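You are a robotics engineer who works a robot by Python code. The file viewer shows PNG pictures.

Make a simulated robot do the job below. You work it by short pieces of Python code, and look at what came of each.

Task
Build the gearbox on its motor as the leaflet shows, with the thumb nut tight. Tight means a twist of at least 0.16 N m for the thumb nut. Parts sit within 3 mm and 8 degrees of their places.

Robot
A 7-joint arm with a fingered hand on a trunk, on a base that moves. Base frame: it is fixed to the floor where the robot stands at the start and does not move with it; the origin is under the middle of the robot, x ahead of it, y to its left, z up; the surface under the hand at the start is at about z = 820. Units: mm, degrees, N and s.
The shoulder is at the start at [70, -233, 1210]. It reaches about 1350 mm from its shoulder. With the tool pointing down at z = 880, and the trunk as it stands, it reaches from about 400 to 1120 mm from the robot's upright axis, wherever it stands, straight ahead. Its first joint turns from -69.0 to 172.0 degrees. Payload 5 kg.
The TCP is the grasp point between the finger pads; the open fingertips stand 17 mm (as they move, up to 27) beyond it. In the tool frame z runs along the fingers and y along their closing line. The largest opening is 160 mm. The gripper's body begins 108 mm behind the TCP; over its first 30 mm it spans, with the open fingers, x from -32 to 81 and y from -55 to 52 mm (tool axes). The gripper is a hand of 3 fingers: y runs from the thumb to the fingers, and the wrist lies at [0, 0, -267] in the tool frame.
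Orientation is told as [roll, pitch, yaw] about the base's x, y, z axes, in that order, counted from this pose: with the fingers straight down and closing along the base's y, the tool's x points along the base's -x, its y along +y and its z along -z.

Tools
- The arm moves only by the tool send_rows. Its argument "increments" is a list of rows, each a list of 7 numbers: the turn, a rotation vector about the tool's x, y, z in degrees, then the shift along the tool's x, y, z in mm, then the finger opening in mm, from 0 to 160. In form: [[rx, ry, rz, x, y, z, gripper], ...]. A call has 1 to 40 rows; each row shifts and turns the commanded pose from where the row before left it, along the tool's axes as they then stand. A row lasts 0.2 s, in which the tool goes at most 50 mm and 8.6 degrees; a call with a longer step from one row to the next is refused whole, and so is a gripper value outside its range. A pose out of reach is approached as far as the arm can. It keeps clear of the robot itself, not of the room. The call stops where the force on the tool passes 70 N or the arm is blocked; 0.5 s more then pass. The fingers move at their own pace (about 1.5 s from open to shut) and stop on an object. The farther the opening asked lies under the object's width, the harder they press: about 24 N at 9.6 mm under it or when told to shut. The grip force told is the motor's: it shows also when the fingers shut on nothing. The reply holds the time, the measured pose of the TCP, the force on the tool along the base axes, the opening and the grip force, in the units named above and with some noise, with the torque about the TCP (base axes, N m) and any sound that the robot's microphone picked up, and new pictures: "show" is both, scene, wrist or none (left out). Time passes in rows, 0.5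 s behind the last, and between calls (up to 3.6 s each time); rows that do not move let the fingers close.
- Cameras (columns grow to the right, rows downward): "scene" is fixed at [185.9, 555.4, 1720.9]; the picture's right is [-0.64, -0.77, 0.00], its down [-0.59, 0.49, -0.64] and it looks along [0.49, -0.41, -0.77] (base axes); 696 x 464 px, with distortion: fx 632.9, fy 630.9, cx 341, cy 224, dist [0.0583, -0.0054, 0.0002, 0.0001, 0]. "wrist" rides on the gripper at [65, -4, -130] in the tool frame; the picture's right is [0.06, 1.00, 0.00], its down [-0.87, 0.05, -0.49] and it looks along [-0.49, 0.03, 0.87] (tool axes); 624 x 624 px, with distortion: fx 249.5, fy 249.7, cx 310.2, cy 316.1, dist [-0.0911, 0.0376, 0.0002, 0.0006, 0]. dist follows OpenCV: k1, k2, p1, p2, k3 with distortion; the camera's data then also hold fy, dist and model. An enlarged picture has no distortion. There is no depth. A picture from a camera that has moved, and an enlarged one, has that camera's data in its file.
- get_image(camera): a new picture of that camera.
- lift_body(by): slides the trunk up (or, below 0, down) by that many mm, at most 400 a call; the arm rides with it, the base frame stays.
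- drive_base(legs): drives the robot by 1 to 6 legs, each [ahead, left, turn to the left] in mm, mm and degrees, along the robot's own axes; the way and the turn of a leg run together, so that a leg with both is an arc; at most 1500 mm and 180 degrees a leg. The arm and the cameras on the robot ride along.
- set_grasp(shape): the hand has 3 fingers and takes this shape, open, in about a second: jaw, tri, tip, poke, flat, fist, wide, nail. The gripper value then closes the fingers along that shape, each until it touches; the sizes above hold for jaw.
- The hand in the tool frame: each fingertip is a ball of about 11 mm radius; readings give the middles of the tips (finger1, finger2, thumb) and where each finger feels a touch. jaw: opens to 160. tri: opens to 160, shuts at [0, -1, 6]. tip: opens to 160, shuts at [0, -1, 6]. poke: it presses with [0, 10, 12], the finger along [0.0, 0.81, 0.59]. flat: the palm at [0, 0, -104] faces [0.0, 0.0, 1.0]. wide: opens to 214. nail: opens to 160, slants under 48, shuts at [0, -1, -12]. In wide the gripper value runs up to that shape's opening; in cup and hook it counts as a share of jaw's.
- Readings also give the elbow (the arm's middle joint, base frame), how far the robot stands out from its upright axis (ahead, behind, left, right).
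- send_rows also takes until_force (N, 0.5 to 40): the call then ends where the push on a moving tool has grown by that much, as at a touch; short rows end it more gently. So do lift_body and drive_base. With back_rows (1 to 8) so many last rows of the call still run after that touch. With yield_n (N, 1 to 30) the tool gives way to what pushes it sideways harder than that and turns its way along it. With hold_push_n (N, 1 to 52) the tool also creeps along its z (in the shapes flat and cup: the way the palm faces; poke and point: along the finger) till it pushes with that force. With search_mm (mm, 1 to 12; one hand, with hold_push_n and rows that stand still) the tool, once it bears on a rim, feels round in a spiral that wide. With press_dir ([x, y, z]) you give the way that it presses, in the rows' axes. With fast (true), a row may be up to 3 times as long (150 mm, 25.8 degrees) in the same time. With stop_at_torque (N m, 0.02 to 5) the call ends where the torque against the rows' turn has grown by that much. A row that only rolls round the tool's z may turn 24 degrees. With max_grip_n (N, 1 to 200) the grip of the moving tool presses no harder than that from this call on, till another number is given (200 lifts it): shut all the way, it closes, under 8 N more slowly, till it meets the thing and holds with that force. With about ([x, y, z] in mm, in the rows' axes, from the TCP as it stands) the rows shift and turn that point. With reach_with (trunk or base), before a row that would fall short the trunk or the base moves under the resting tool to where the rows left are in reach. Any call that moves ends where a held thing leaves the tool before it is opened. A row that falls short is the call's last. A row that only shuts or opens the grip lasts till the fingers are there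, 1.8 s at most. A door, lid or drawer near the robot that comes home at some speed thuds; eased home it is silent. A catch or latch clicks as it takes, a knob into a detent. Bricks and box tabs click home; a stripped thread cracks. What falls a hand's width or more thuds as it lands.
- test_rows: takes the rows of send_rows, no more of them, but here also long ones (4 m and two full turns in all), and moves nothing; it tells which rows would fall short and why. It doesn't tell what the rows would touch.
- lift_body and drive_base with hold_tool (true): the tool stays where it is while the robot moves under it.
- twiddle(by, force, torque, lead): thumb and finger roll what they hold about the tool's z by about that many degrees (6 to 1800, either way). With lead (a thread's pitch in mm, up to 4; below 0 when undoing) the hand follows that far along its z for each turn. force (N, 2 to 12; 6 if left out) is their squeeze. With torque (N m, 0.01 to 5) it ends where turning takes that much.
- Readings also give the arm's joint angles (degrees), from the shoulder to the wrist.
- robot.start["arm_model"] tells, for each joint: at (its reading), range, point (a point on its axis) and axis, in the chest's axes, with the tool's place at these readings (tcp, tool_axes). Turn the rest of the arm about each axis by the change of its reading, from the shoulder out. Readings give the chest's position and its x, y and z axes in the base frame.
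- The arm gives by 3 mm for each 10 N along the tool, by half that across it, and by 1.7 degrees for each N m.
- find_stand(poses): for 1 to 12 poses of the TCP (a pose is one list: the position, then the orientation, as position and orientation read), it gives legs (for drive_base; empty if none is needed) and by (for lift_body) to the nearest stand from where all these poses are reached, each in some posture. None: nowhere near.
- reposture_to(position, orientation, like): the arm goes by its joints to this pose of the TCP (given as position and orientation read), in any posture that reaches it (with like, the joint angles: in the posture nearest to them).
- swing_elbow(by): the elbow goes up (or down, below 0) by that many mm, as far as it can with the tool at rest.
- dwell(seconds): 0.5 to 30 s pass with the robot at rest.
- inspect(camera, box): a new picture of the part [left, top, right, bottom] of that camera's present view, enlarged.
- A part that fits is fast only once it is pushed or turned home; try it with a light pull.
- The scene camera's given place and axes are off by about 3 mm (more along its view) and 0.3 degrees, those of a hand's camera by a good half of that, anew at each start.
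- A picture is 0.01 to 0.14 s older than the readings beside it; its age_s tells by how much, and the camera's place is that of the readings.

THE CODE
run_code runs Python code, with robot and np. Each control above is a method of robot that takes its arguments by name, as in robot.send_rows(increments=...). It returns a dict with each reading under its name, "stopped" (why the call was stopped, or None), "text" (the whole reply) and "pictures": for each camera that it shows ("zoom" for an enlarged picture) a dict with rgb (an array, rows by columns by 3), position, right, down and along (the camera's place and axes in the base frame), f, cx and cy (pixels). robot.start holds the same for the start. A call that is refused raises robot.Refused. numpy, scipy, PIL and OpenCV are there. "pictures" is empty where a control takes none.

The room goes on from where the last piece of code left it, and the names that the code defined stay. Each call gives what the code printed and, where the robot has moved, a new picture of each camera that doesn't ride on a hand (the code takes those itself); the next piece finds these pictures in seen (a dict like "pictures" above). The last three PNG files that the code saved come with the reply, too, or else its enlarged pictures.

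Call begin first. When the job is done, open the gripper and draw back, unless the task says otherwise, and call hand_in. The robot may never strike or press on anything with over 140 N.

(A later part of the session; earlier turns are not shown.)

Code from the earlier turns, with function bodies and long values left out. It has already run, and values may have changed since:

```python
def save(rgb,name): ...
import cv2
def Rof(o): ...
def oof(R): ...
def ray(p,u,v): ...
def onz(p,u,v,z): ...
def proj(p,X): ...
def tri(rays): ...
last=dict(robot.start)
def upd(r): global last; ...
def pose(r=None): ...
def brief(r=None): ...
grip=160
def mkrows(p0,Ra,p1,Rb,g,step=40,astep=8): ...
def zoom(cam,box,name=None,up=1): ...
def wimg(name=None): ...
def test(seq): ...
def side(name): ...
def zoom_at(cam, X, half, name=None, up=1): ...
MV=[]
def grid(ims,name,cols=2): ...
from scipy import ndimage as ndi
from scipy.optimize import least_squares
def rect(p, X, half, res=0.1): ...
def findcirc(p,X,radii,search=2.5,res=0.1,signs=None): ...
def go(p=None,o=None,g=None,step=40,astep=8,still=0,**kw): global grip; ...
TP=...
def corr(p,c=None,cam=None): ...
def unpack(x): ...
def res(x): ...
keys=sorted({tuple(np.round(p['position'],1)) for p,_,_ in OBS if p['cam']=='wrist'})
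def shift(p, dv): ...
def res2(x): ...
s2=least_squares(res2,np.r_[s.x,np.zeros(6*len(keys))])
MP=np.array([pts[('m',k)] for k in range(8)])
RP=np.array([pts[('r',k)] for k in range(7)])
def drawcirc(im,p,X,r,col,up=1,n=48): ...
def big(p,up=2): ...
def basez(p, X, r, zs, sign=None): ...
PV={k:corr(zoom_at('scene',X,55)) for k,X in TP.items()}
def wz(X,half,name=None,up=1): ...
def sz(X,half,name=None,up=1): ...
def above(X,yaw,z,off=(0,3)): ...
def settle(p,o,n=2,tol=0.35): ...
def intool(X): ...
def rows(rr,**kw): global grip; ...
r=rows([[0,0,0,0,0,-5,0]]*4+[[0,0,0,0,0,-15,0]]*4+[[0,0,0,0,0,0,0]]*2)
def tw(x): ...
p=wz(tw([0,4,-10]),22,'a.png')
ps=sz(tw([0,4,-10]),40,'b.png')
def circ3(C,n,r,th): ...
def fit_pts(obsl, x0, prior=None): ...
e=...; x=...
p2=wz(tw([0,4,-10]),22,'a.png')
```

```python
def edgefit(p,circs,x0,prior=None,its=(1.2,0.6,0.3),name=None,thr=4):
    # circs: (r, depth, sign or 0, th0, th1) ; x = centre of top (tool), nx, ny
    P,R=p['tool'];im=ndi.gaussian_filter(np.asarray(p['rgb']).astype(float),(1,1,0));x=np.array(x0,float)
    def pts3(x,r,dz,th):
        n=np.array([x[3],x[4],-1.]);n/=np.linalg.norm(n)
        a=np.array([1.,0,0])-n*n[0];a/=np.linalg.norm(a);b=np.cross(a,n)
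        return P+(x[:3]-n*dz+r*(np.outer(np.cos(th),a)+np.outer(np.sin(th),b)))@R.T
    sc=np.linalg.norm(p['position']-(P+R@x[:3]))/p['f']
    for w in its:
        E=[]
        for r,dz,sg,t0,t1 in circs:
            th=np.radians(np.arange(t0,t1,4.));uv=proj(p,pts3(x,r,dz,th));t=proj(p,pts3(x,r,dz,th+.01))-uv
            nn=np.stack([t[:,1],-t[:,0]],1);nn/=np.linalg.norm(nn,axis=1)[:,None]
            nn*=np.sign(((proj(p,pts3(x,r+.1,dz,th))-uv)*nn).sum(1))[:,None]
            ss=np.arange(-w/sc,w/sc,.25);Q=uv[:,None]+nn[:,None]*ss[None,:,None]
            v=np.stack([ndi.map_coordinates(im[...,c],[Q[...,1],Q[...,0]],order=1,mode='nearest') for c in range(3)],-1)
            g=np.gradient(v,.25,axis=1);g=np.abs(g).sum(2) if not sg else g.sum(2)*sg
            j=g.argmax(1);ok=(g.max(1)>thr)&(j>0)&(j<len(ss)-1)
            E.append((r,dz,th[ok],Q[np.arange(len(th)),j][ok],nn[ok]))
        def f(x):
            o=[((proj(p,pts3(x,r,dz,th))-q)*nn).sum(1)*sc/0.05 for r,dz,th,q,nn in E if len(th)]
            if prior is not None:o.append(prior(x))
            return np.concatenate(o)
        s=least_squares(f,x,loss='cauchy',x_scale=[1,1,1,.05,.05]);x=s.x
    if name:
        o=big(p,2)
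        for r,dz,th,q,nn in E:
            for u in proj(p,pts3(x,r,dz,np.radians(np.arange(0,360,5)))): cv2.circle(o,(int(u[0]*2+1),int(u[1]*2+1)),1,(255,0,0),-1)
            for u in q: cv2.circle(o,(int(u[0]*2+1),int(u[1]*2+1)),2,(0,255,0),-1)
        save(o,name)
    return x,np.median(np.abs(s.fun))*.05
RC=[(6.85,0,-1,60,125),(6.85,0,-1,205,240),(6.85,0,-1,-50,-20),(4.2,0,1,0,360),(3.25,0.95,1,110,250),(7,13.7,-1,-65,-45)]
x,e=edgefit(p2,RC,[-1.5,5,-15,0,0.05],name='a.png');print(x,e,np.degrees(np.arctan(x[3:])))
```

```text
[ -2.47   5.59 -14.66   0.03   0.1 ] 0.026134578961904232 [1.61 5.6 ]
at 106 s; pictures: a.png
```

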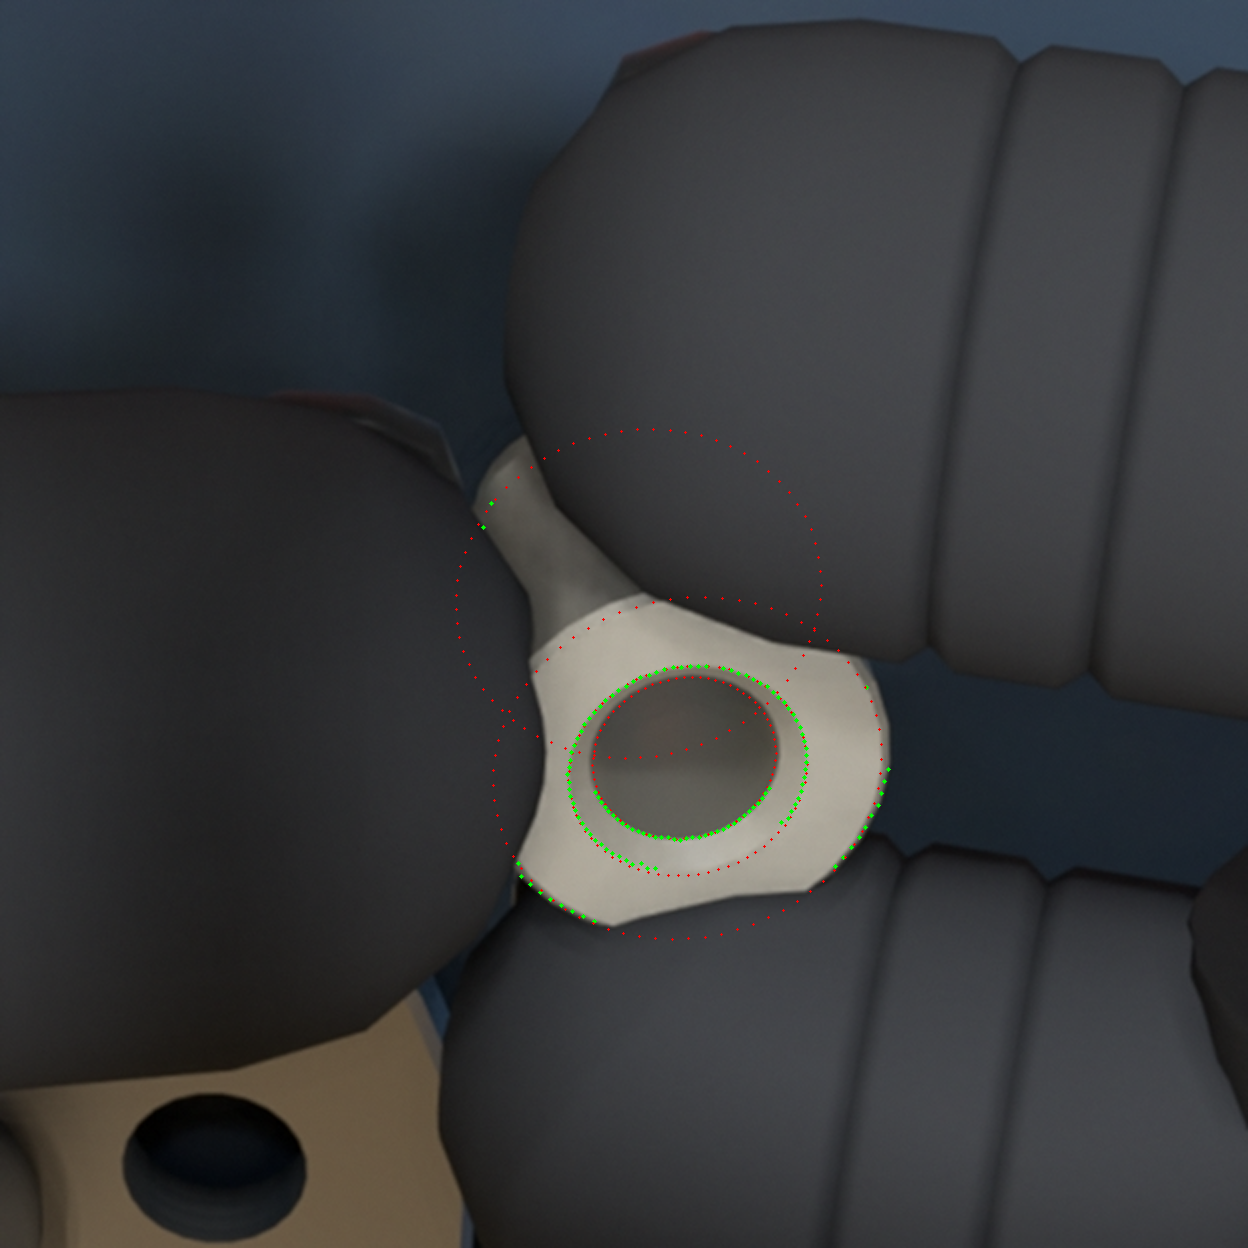

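```python
MC=MP[7][:2].copy();ZP=897.8
def yellow(im):
    im=ndi.gaussian_filter(np.asarray(im).astype(float),(.8,.8,0));return (im[...,1]-im[...,2]*1.6)/(im.sum(2)+30)*3
def locplate(p,d0=(0,0,0),r=60,freer=False,name=None):
    Y=yellow(p['rgb']);d=np.array(d0,float);th=np.radians(np.arange(0,360,2.));u=np.stack([np.cos(th),np.sin(th)],1)
    vis=((np.array(p['position'])[:2]-MC)@u.T)>r
    z=np.where(vis,ZP-5,ZP-1.3)
    def P3(d,r): return np.c_[MC+r*u,z]+d
    H,Wd=Y.shape
    for w in(3.,1.):
        uv=proj(p,P3(d,r));nn=proj(p,P3(d,r+1))-uv
        ss=np.arange(-w,w,.05);Q=uv[:,None]+nn[:,None]*ss[None,:,None]
        v=ndi.map_coordinates(Y,[Q[...,1],Q[...,0]],order=1,mode='nearest');g=-np.gradient(v,.05,axis=1);j=g.argmax(1)
        ok=(v[:,0]-v[:,-1]>0.25)&(j>0)&(j<len(ss)-1)&(uv.min(1)>8)&(uv[:,0]<Wd-8)&(uv[:,1]<H-8)
        q=Q[np.arange(len(th)),j];t=proj(p,P3(d,r)+np.c_[-u[:,1],u[:,0],0*th]*.1)-uv;n=np.stack([t[:,1],-t[:,0]],1);n/=np.linalg.norm(n,axis=1)[:,None]
        sc=np.linalg.norm(np.r_[MC,ZP]-p['position'])/p['f']
        s=least_squares(lambda d:np.r_[(((proj(p,P3(d,r))-q)*n).sum(1)*sc)[ok]/.08,d/2],d,loss='cauchy');d=s.x
    if name:
        o=big(p,2)
        for a in q[ok]: cv2.circle(o,(int(a[0]*2+1),int(a[1]*2+1)),2,(0,255,0),-1)
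        for k in range(8): drawcirc(o,p,MP[k]+d,1.7,(255,0,0),2,12)
        save(o,name)
    return d,int(ok.sum()),round(float(np.median(np.abs(s.fun))*.08),3)
dv=s2.x[33:].reshape(-1,6)
for p in MV:
    kk=tuple(np.round(p['position'],1))
    if kk in keys: print(locplate(shift(corr(p),dv[keys.index(kk)])))
```

```text
(array([ 1.01, -0.05, -2.16]), 180, 0.074)
(array([ 0.53,  0.21, -1.47]), 163, 0.134)
(array([-0.25,  0.73, -2.15]), 156, 0.08)
(array([ 0.76, -0.69, -2.26]), 180, 0.068)
(array([ 1.03, -0.1 , -1.91]), 180, 0.066)
(array([ 0.67,  0.26, -1.3 ]), 170, 0.13)
(array([ 0.81,  0.26, -1.94]), 121, 0.074)
at 106 s; pictures: none, as the robot has not moved
```

```python
locplate.__defaults__=((0,0,0),59.47,False,None)
for p in MV:
    kk=tuple(np.round(p['position'],1))
    if kk in keys: print(locplate(shift(corr(p),dv[keys.index(kk)])))
PH=[np.degrees(np.arctan2(*(MP[k][:2]-MC)[::-1])) for k in range(7)];print(PH)
P,_=pose();go([P[0],P[1],985],[0,0,34.6],step=25)
yaw=PH[1]+270-28-360
go([640,250,985],[0,0,yaw],step=25);go(above(MP[1],yaw,985,(-1,4.3)),[0,0,yaw],step=25,still=1);brief()
go(above(MP[1],yaw,922,(-1,4.3)),[0,0,yaw],step=10,still=2,until_force=3);brief();print(last['touch'])
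pp=wz(np.r_[MC,ZP],75);d=locplate(pp,name='a.png');print(d,intool(MP[1]+d[0]))
p2=wz(tw([0,4,-10]),22);x,e=edgefit(p2,RC,[-1.5,5,-15,0,0.05]);print(x,e,np.degrees(np.arctan(x[3:])))
ps=sz(MP[1]+[0,0,10],50,'b.png',2)
```

```text
(array([ 0.41, -0.03, -0.06]), 180, 0.074)
(array([0.26, 0.07, 0.02]), 164, 0.123)
(array([ 0.05,  0.3 , -0.08]), 156, 0.084)
(array([ 0.35, -0.17, -0.17]), 180, 0.071)
(array([ 0.43, -0.09,  0.05]), 180, 0.07)
(array([ 0.61, -0.07,  0.84]), 170, 0.126)
(array([ 0.4 ,  0.05, -0.03]), 121, 0.085)
[np.float64(172.68883437296702), np.float64(121.26026294439565), np.float64(69.83169151582412), np.float64(18.403120087252738), np.float64(-33.02545134131872), np.float64(-84.45402276989007), np.float64(-135.88259419846153)]
t 111.6 pos [593.0, 116.7, 983.9] ori [0.2, 0.1, 3.1] F [-0.5, 0.2, -0.7] T [0.01, 0.0, 0.01] open 0.3 gf 3.9 stop None
t 114.6 pos [591.9, 114.8, 923.9] ori [0.0, -0.1, 3.0] F [0.4, -0.3, -0.3] T [0.01, -0.01, 0.01] open 0.3 gf 4.1 stop None
[[7.3, 5.9, -13.1], [-7.1, 6.8, -12.5], [0.9, 0.0, -12.5]]
(array([-1.49,  0.64,  0.54]), 117, 0.085) [-0.05  6.02 12.42]
[ -1.     5.72 -13.83  -0.01   0.13] 0.01273559524295378 [-0.38  7.15]
at 115 s; pictures: scene, a.png, b.png
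```

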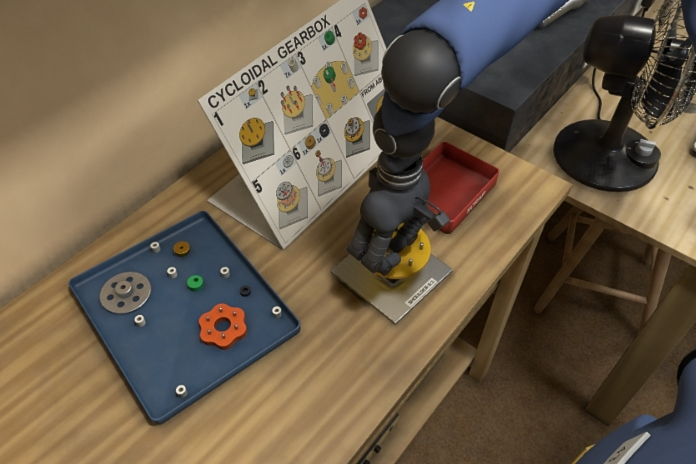

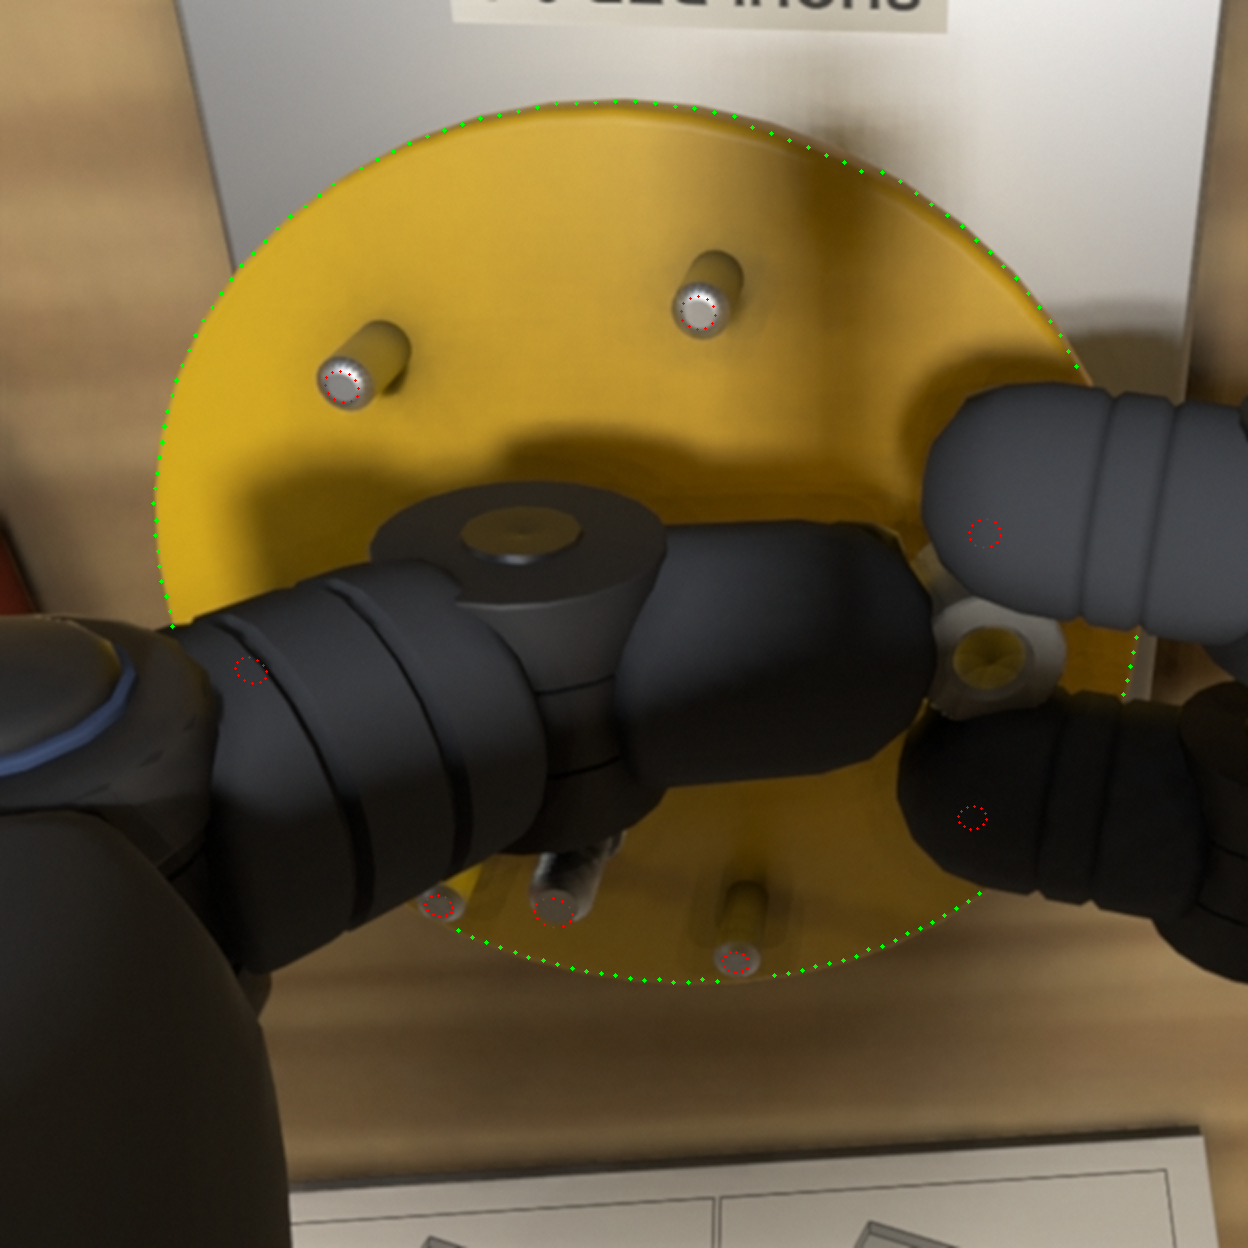

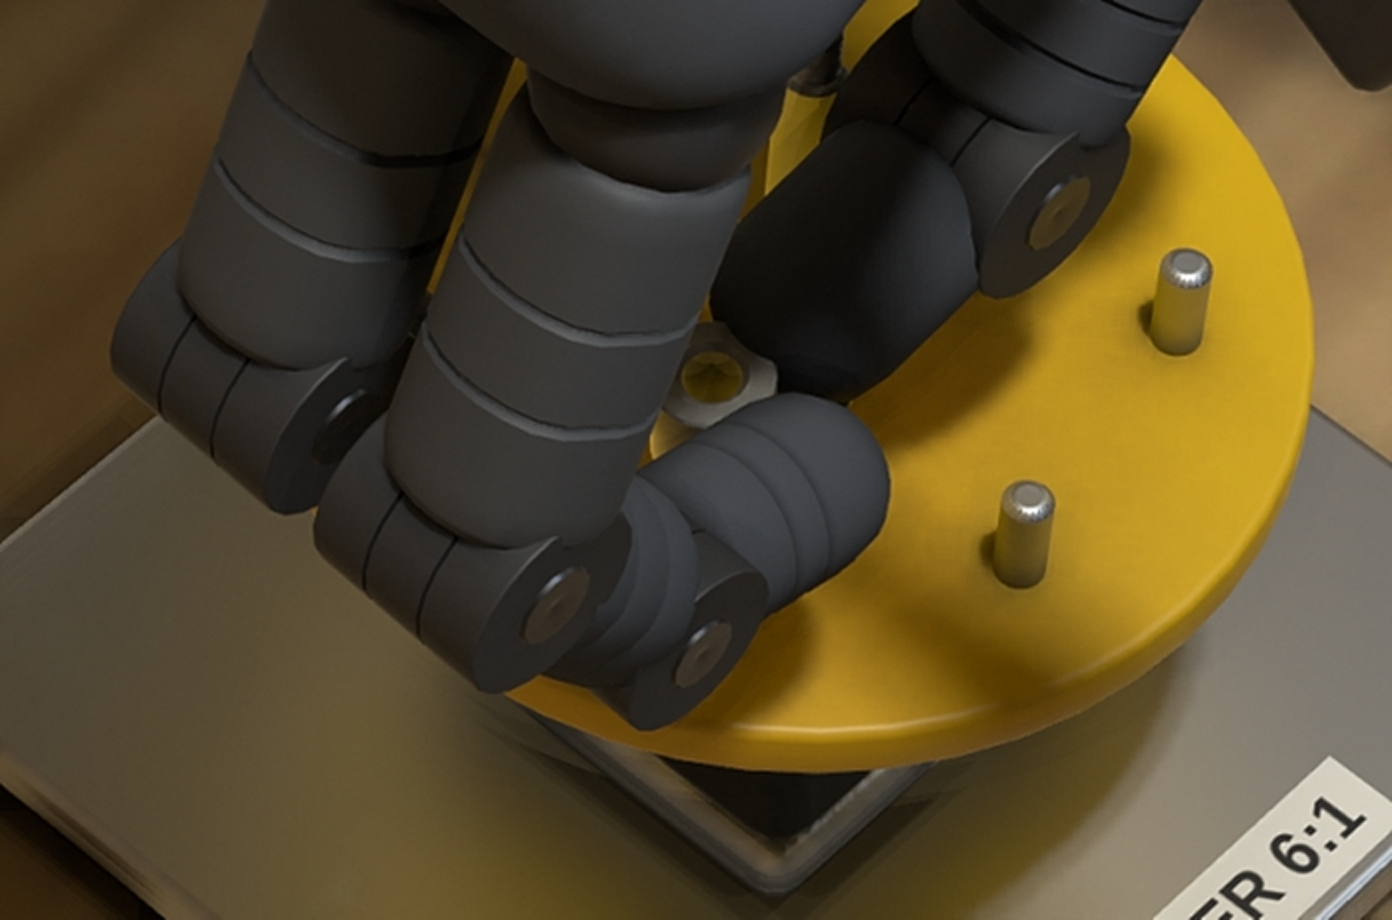

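```python
def pin_in_tool(k,name=None):
    pp=wz(np.r_[MC,ZP],75);d=locplate(pp,name=name);return intool(MP[k]+d[0]),d
foot=np.array([-0.3,4.3,-1.0])
t,d=pin_in_tool(1)
e=t-foot
rows([[0,0,0,e[0]/2,e[1]/2,3,0]]*2+[[0,0,0,0,0,0,0]]*2);brief();t,d=pin_in_tool(1);print(t,d)
e=t-foot
rows([[0,0,0,e[0]/2*.7,e[1]/2*.7,2,0]]*2+[[0,0,0,0,0,0,0]]*2);brief();t,d=pin_in_tool(1);print(t,d)
p2=wz(tw([0,4,-10]),22);x,e=edgefit(p2,RC,[-1.,5.5,-15,0,0.1],name='a.png');print(x,e,np.degrees(np.arctan(x[3:])))
```

```text
t 115.5 pos [592.3, 116.0, 916.9] ori [-0.1, -0.1, 3.0] F [-0.4, 0.2, -0.3] T [0.01, -0.01, 0.01] open 0.3 gf 4.4 stop None
[-0.71  5.49  6.7 ] (array([-0.41,  1.33, -0.75]), 117, 0.086)
t 116.4 pos [590.6, 116.5, 913.6] ori [0.0, -0.1, 3.0] F [0.2, 0.3, -0.9] T [0.0, 0.01, 0.02] open 0.3 gf 3.9 stop None
[-3.06  5.61  2.91] (array([ 0.23,  2.09, -0.25]), 118, 0.082)
[  1.57   5.99 -21.57  -0.15   0.09] 0.039383025805110924 [-8.51  5.07]
at 116 s; pictures: scene, a.png
```

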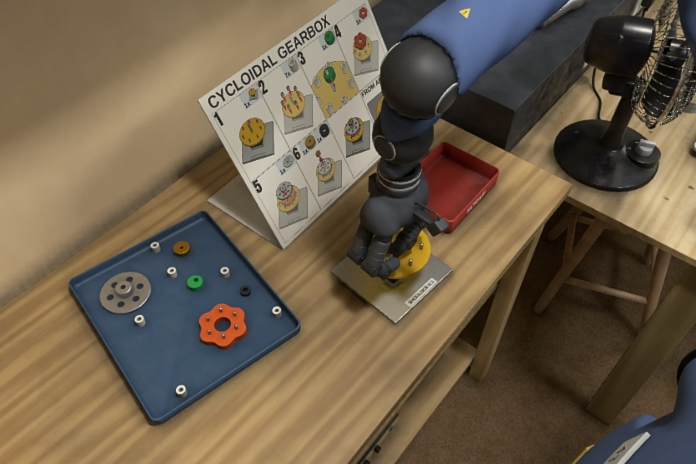

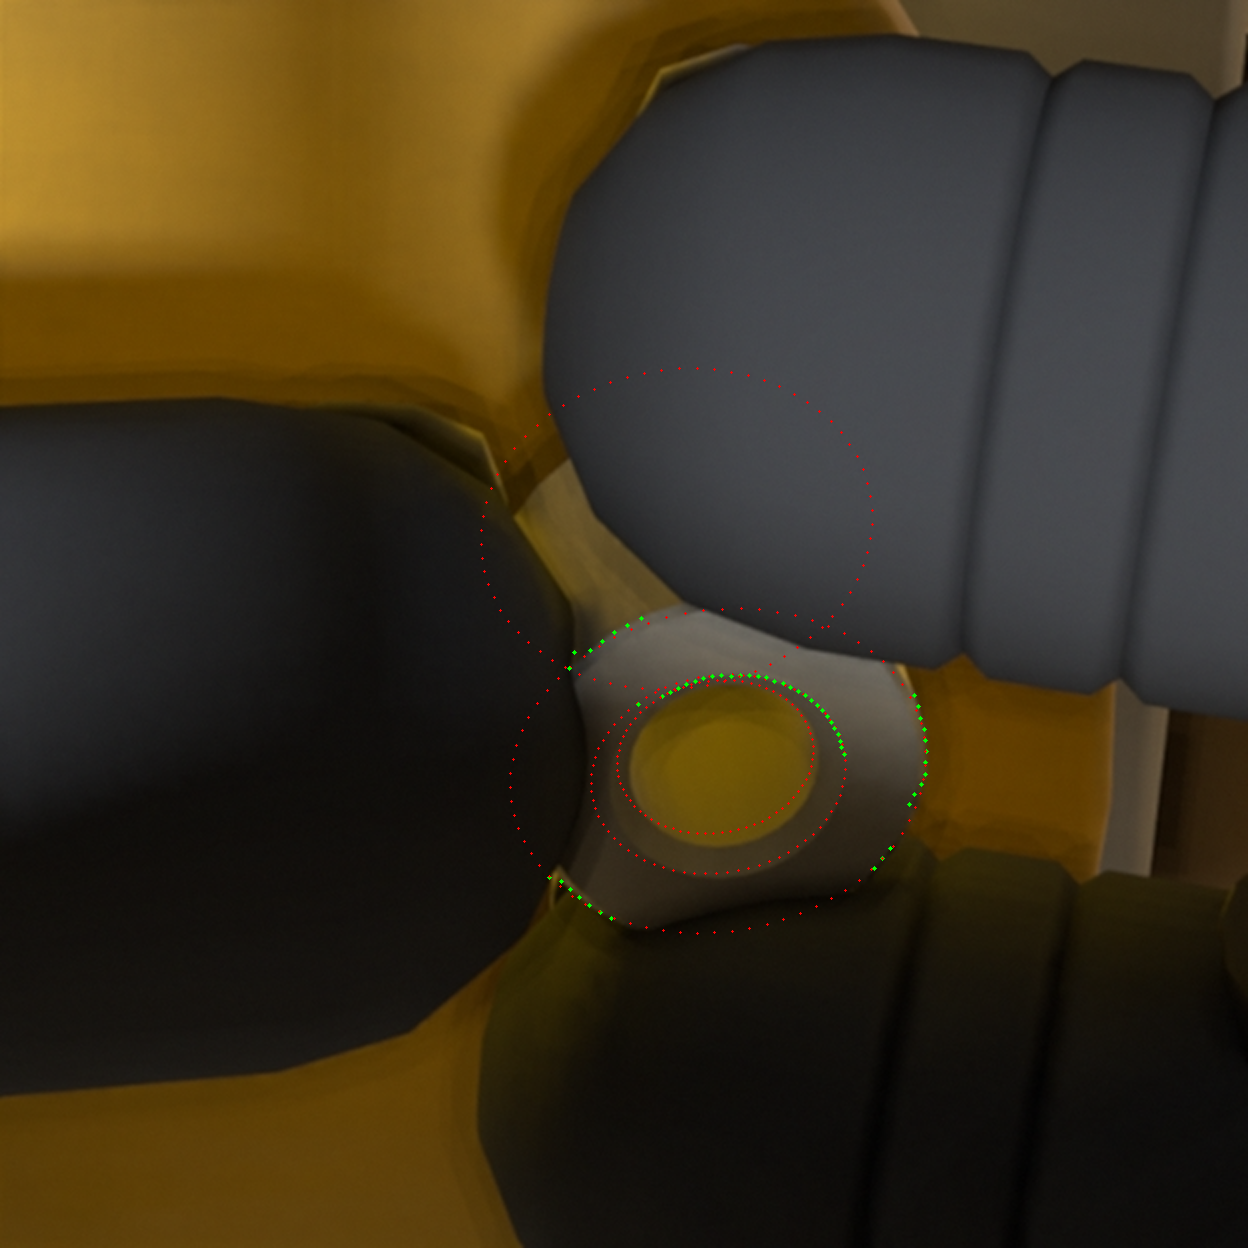

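```python
Z=[0,0,0,0,0,0]
def st(n,g=None): return [Z+[grip if g is None else g]]*n
def rep(k):
    t,d=pin_in_tool(k);print('pin',t,'d',d[0],'pos',last['position'],last['orientation'],last['joint angles'],last['chest position']);return t
rows(st(5));rep(1)
for i in range(3):
    rows([[0,0,0,0,0,-4,0]]*2+st(1)+[[0,0,0,0,0,4,0]]*2+st(3));rep(1)
for dx,dy in [(-1,0),(-1,0),(-1,0),(0,1),(0,1),(1,0),(1,0),(0,-1),(0,-1)]:
    rows([[0,0,0,dx,dy,0,0]]+st(3));print((dx,dy),end=' ');rep(1)
```

```text
pin [-2.93  5.63  2.95] d [ 0.2   2.1  -0.29] pos [590.7, 116.5, 913.6] [0.0, -0.1, 3.0] [125.9, 48.4, -126.0, 138.1, -68.2, 9.4, 93.6] [25.1, 248.1, 1213.0]
pin [-2.77  5.23  2.61] d [ 0.16  2.09 -0.25] pos [590.8, 116.9, 913.3] [0.0, -0.1, 3.0] [125.7, 48.4, -125.8, 138.0, -68.4, 9.4, 93.6] [25.1, 248.1, 1213.0]
pin [-0.38  5.17  2.81] d [-0.45  0.99 -1.29] pos [592.6, 116.0, 912.5] [-0.4, 0.3, 3.1] [125.4, 48.2, -125.5, 137.7, -68.7, 9.8, 93.5] [25.1, 248.2, 1213.0]
pin [-2.16  3.58  2.08] d [0.22 0.2  0.04] pos [591.4, 116.7, 913.1] [-0.4, 0.3, 3.1] [126.3, 48.0, -126.0, 137.8, -68.4, 10.3, 93.6] [25.8, 248.2, 1208.8]
(-1, 0) pin [-1.68  3.67  1.71] d [0.23 0.17 0.01] pos [591.9, 116.6, 912.7] [-0.4, 0.3, 3.1] [126.3, 48.0, -126.1, 137.7, -68.4, 10.3, 93.5] [25.8, 248.2, 1208.8]
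(-1, 0) pin [-0.09  3.14  1.85] d [ 0.17 -0.44 -0.51] pos [593.4, 116.6, 912.3] [-0.4, 0.3, 3.1] [126.2, 48.0, -126.1, 137.5, -68.4, 10.3, 93.3] [25.8, 248.2, 1208.8]
(-1, 0) pin [2.01 3.31 1.54] d [-0.03  1.51 -0.6 ] pos [595.3, 118.5, 911.9] [-0.4, 0.3, 3.1] [126.1, 48.0, -126.1, 137.3, -68.4, 10.3, 93.2] [25.8, 248.2, 1208.8]
(0, 1) pin [1.62 3.38 2.7 ] d [ 0.45  0.49 -1.05] pos [595.4, 117.4, 912.6] [-0.4, 0.3, 3.1] [126.2, 47.9, -126.0, 137.4, -68.4, 10.3, 93.3] [25.8, 248.2, 1208.8]
(0, 1) pin [2.99 1.31 1.79] d [-0.5   0.86 -0.22] pos [595.7, 119.9, 912.5] [-0.4, 0.3, 3.1] [126.1, 47.8, -125.9, 137.3, -68.3, 10.3, 93.4] [25.8, 248.2, 1208.8]
(1, 0) pin [1.45 1.87 2.69] d [-0.51  1.4  -0.33] pos [594.2, 119.8, 913.3] [-0.4, 0.3, 3.1] [126.1, 47.8, -125.9, 137.5, -68.4, 10.3, 93.6] [25.8, 248.2, 1208.8]
(1, 0) pin [-1.09  2.04  1.56] d [-0.77  1.51 -0.53] pos [591.4, 119.6, 912.0] [-0.4, 0.3, 3.1] [126.1, 47.8, -125.9, 137.6, -68.4, 10.2, 93.7] [25.8, 248.2, 1208.8]
(0, -1) pin [-1.59  1.86  1.7 ] d [ 0.64 -0.45 -0.36] pos [592.3, 117.8, 912.3] [-0.4, 0.3, 3.1] [126.1, 47.9, -125.9, 137.7, -68.4, 10.2, 93.6] [25.8, 248.2, 1208.8]
(0, -1) pin [-0.66  3.96  1.58] d [ 0.9   0.8  -0.35] pos [593.6, 117.0, 912.2] [-0.4, 0.3, 3.1] [126.1, 48.1, -125.9, 137.7, -68.5, 10.2, 93.4] [25.8, 248.2, 1208.8]
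at 131 s; pictures: scene, 266_zoom.png, 269_zoom.png, 272_zoom.png
```

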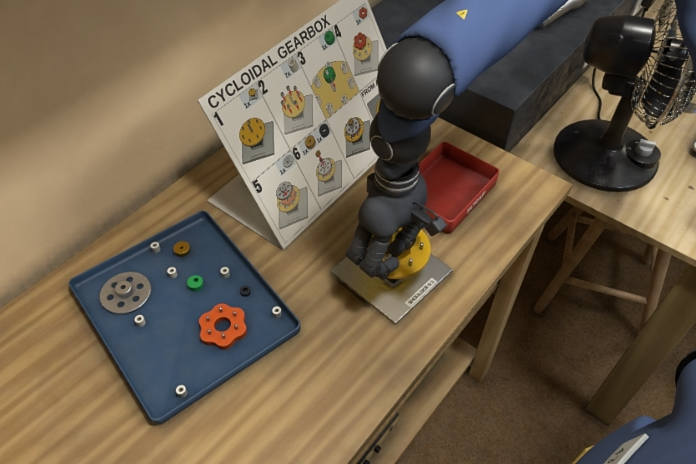

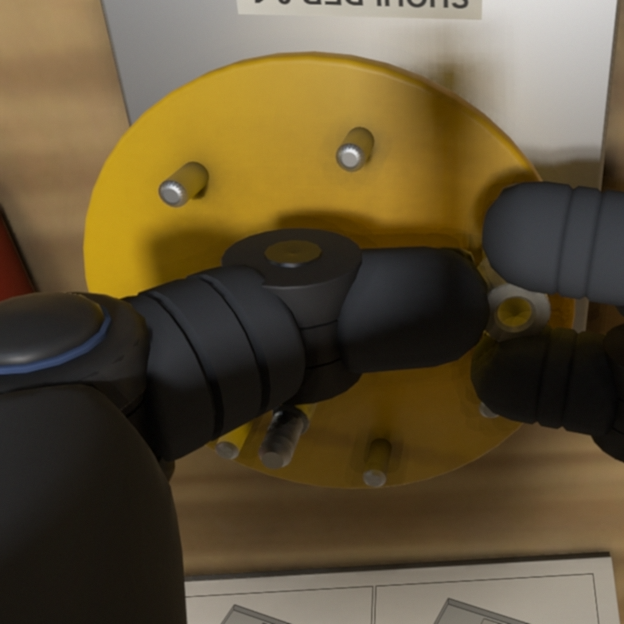

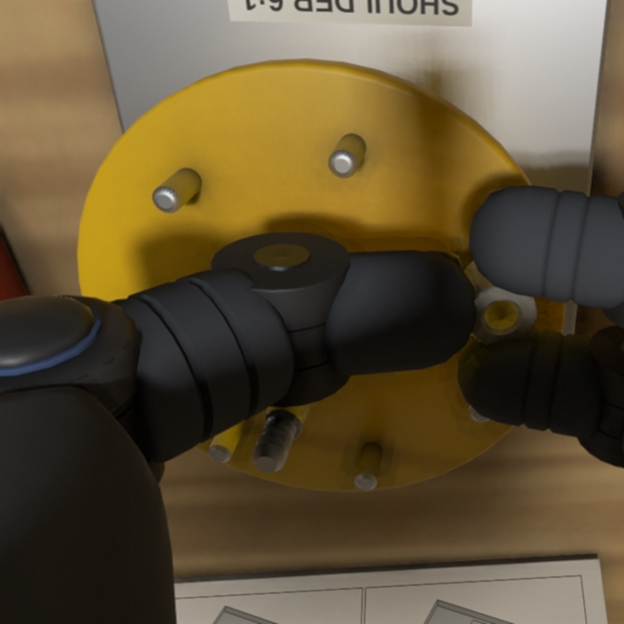

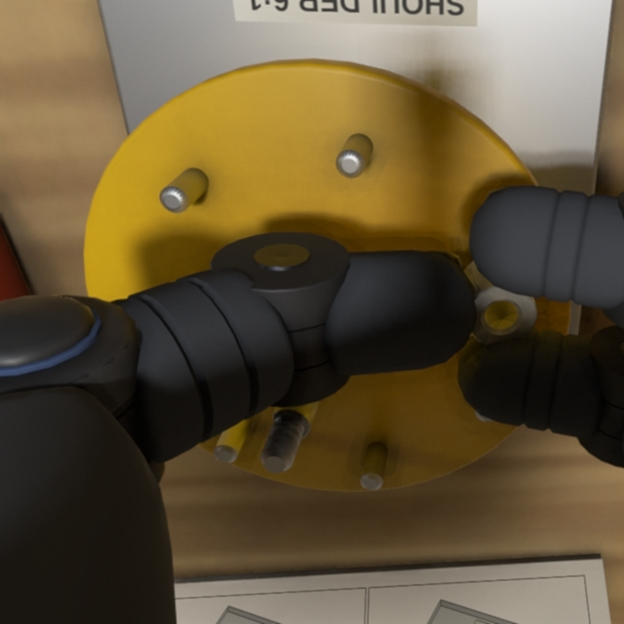

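```python
r=rows([[0,0,0,0,0,1,0]]*11+st(2),until_force=2.5);brief();print(r.get('touch'),r.get('mean force'));t=rep(1)
p2=wz(tw([0,4,-10]),22,'a.png')
ps=sz(MP[1]+[0,0,5],50,'b.png',1)
```

```text
t 133.7 pos [592.7, 117.0, 903.6] ori [-0.4, 0.3, 3.1] F [0.2, -0.4, -0.5] T [0.04, 0.02, 0.02] open 0.3 gf 4.8 stop None
[[5.7, 4.9, -12.8], [-6.9, 6.0, -12.9], [-0.5, -2.2, -10.1]] [0.33, -0.41, -0.01]
pin [-1.04  2.44 -6.68] d [ 0.5  -0.64 -0.68] pos [592.7, 117.0, 903.6] [-0.4, 0.3, 3.1] [125.0, 48.0, -126.1, 137.6, -68.2, 9.0, 93.4] [25.8, 248.1, 1208.8]
at 134 s; pictures: scene, a.png, b.png
```

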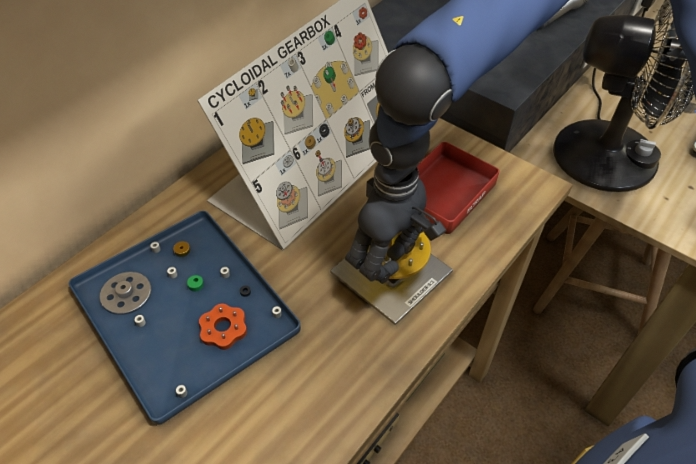

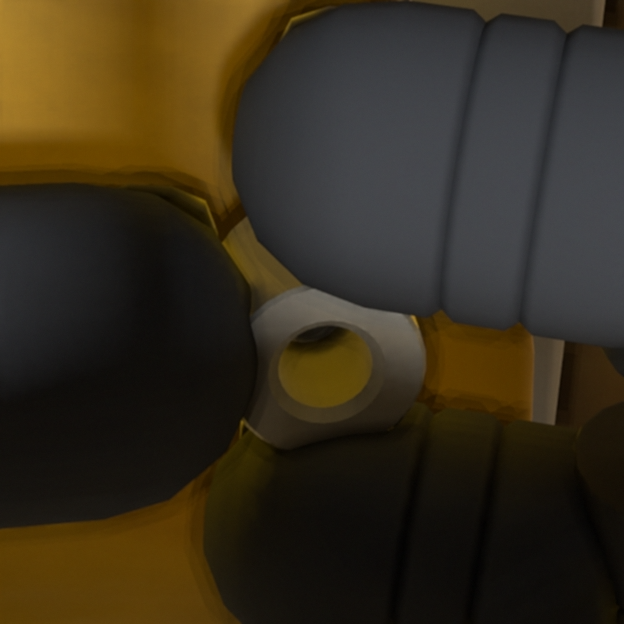

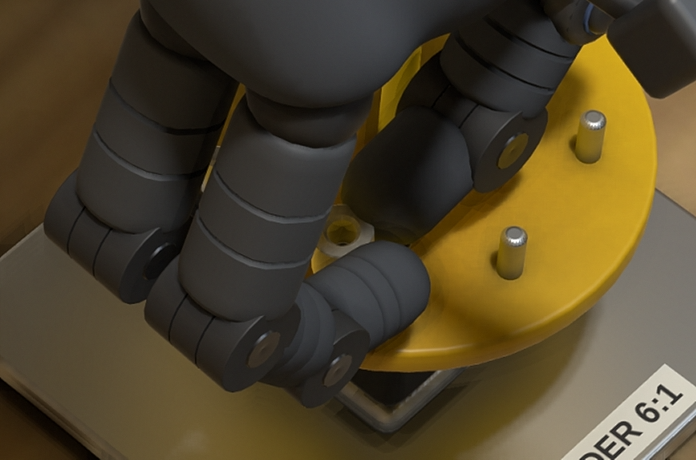

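```python
r=rows([[0,0,0,0,-0.1,1,0]]*4+st(2),until_force=2.5);brief();print(r.get('touch'),r.get('mean force'));t=rep(1)
r=rows(st(4,13));brief();print(r.get('touch'))
p2=wz(tw([0,4,-10]),22,'a.png')
r=rows([[0,0,0,0,0,-5,13]]*4+[[0,0,0,0,0,-16,13]]*4+st(1));brief()
ps=sz(np.r_[MC,905],70,'b.png',1)
```

```text
t 135.4 pos [593.2, 115.6, 898.0] ori [-0.4, 0.3, 3.1] F [0.3, -0.8, -1.0] T [-0.01, 0.05, -0.02] open 0.3 gf 4.0 stop None
[[6.4, 4.9, -11.8], [-6.5, 5.3, -12.1], [0.0, -1.0, -12.4]] [0.05, -0.48, -0.28]
pin [ -0.28   4.79 -11.72] d [ 0.14  0.31 -1.25] pos [593.2, 115.6, 898.0] [-0.4, 0.3, 3.1] [124.5, 48.0, -126.2, 137.5, -68.1, 8.5, 93.3] [25.8, 248.1, 1208.8]
t 137.0 pos [593.2, 115.7, 898.1] ori [-0.4, 0.3, 3.1] F [0.2, -0.1, 0.3] T [0.01, -0.02, 0.0] open 11.7 gf 0.1 stop None
None
t 139.2 pos [594.6, 116.3, 981.5] ori [-0.4, 0.3, 3.1] F [0.7, -0.6, -0.4] T [0.01, -0.03, 0.03] open 11.7 gf 0.1 stop None
at 139 s; pictures: scene, a.png, b.png
```

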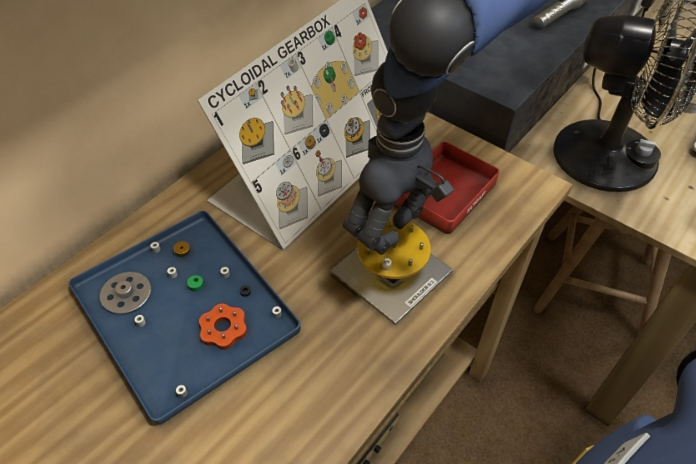

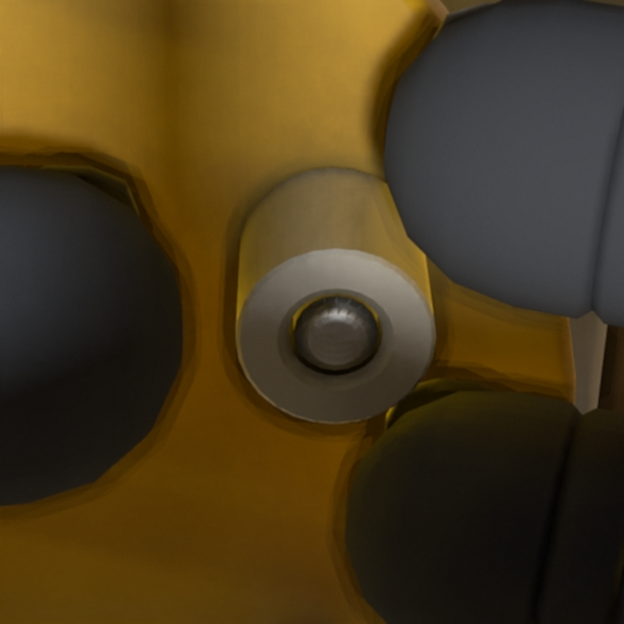

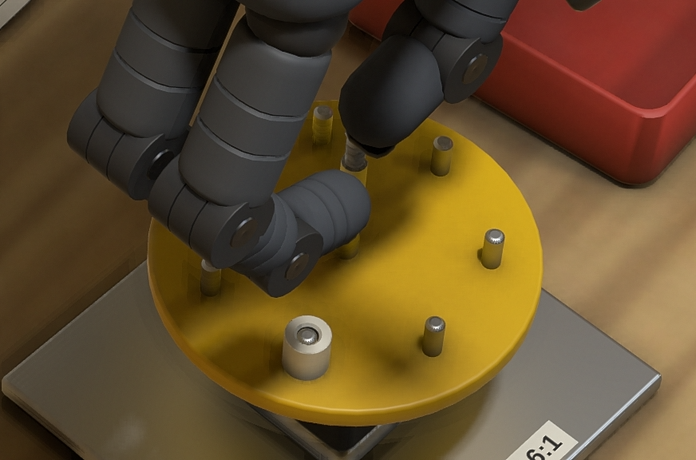

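```python
go([620,200,1000],[0,0,0],g=40)
NV={}
go([700,300,900],[0,0,0],still=2);NV['r1a']=wz(RP[1],45);NV['spa']=wz(TP['sp'],25);NV['disca']=wz(TP['disc'],55)
go([830,360,900],[0,0,0],still=2);NV['cama']=wz(TP['cam'],25);NV['spb']=wz(TP['sp'],25);NV['nuta']=wz(TP['nut'],25);NV['outa']=wz(TP['out'],55);NV['discb']=wz(TP['disc'],55);NV['r1b']=wz(RP[1],45)
grid([NV[k]['rgb'] for k in('r1a','spa','cama','nuta')],'a.png')
grid([NV[k]['rgb'] for k in('disca','outa')],'b.png')
print(last['text'])
```

```text
Traceback (most recent call last):
  File "code36", line 5, in <module>
    go([830,360,900],[0,0,0],still=2);NV['cama']=wz(TP['cam'],25);NV['spb']=wz(TP['sp'],25);NV['nuta']=wz(TP['nut'],25);NV['outa']=wz(TP['out'],55);NV['discb']=wz(TP['disc'],55);NV['r1b']=wz(RP[1],45)
                                                                                                                                                                                            ~~^^^^^^^^^^
  File "code24", line 3, in wz
    def wz(X,half,name=None,up=1): return corr(zoom_at('wrist',X,half,name,up))
                                               ~~~~~~~^^^^^^^^^^^^^^^^^^^^^^^^
  File "code15", line 9, in zoom_at
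    p=dict(zoom(cam,box,name,up));p['cam']=cam;p['tool']=pose();p['tips']=last.get('fingertips')
           ~~~~^^^^^^^^^^^^^^^^^
  File "code4", line 3, in zoom
    p=robot.inspect(camera=cam,box=[int(b) for b in box])['pictures']['zoom']
      ~~~~~~~~~~~~~^^^^^^^^^^^^^^^^^^^^^^^^^^^^^^^^^^^^^^
Refused: -6 is not a number from 0 to 624
at 144 s; pictures: scene, 304_zoom.png, 306_zoom.png, 308_zoom.png
```

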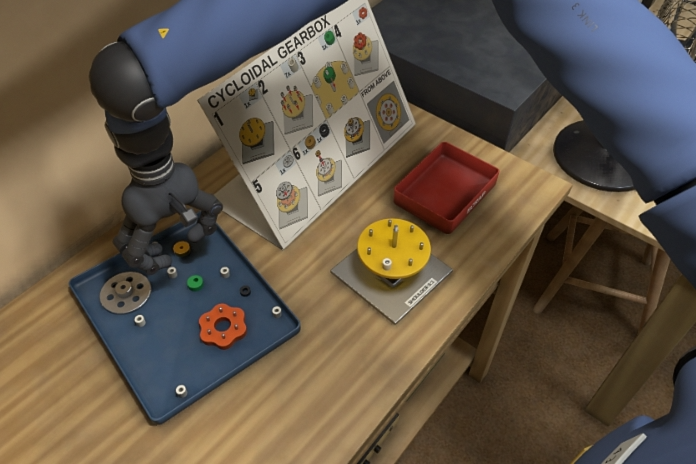

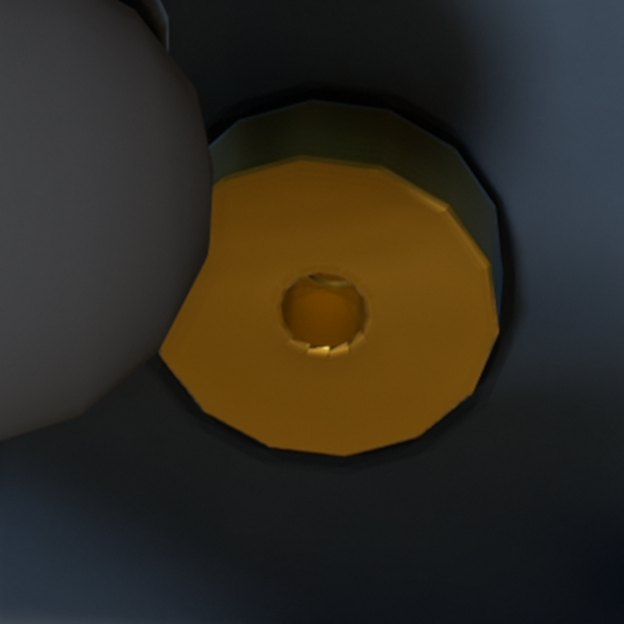

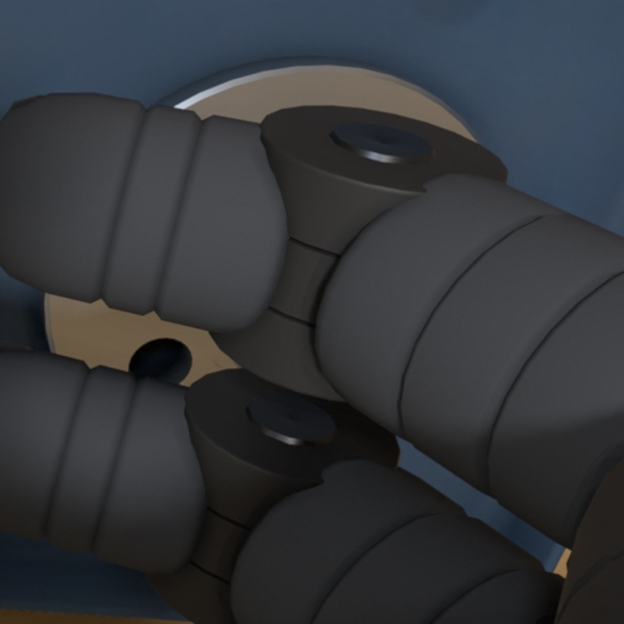

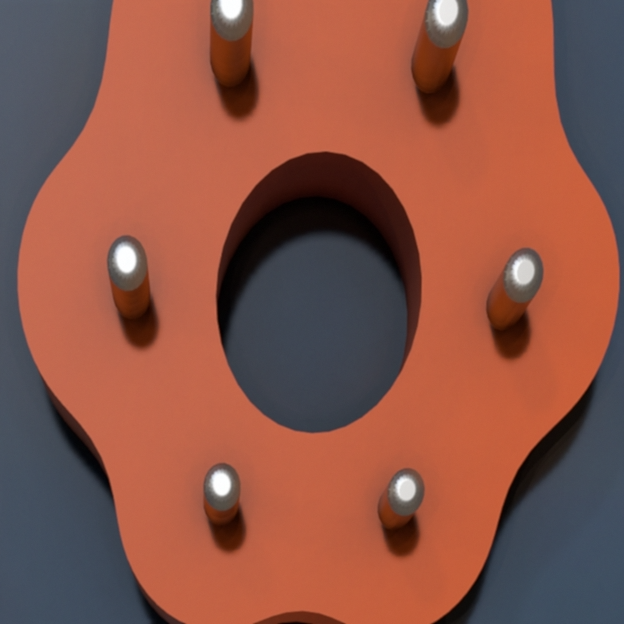

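```python
def bestr(p,X,rs,search=5,res=0.15,signs=None):
    o=[(findcirc(p,X,[r],search=search,res=res,signs=signs),r) for r in rs];b=max(o,key=lambda a:a[0][1]);return b[0][0],b[1]
GE={}
for k,vs,rs in [('cam',['cama'],np.arange(11.5,14,.25)),('nut',['nuta'],np.arange(12.5,15,.25)),('sp',['spa','spb'],np.arange(7,10,.25)),('disc',['disca'],np.arange(12,14,.25))]:
    X=TP[k].copy()
    for it in range(2):
        rr=[]
        for p in [PV[k]]+[NV[v] for v in vs]:
            Xc,r=bestr(p,X,rs if it==0 else [r0-.25,r0,r0+.25]);rr.append((p['position'],(Xc-p['position'])/np.linalg.norm(Xc-p['position'])));r0=r
            print(k,Xc,r)
        X,e=tri(rr);print('  ->',X,e)
    GE[k]=(X,r)
grid([rect(PV[k],GE[k][0],22,.1) for k in GE]+[rect(NV[v],GE[k][0],22,.1) for k,v in zip(GE,['cama','nuta','spa','disca'])],'a.png',cols=4)
save(NV['r1a']['rgb'],'b.png')
```

```text
cam [807.67 355.09 836.  ] 13.0
cam [808.87 356.29 836.  ] 13.0
  -> [808.69 355.59 835.13] [0.8, 0.8]
cam [808.24 354.99 835.13] 13.0
cam [808.99 356.34 835.13] 13.0
  -> [808.64 355.66 835.13] [0.77, 0.77]
nut [885.62 334.8  835.  ] 13.75
nut [886.07 336.6  835.  ] 14.0
  -> [882.38 336.5  839.98] [0.78, 0.78]
nut [881.78 336.05 839.98] 13.75
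nut [883.13 337.1  839.98] 13.5
  -> [882.39 336.58 840.09] [0.8, 0.8]
sp [742.18 299.19 832.  ] 9.0
sp [738.73 299.94 832.  ] 8.5
sp [743.23 300.54 832.  ] 8.5
  -> [742.43 299.4  828.83] [1.71, 1.88, 0.54]
sp [744.08 298.05 828.83] 8.75
sp [740.33 300.   828.83] 8.5
sp [742.88 299.7  828.83] 8.75
  -> [742.37 299.33 828.82] [1.78, 1.92, 0.61]
disc [708.93 364.61 835.  ] 13.5
disc [708.93 366.41 835.  ] 13.25
  -> [707.54 365.28 837.88] [0.28, 0.28]
disc [707.24 365.13 837.88] 13.5
disc [708.44 365.43 837.88] 13.5
  -> [707.93 365.22 837.74] [0.55, 0.55]
at 144 s; pictures: a.png, b.png
```

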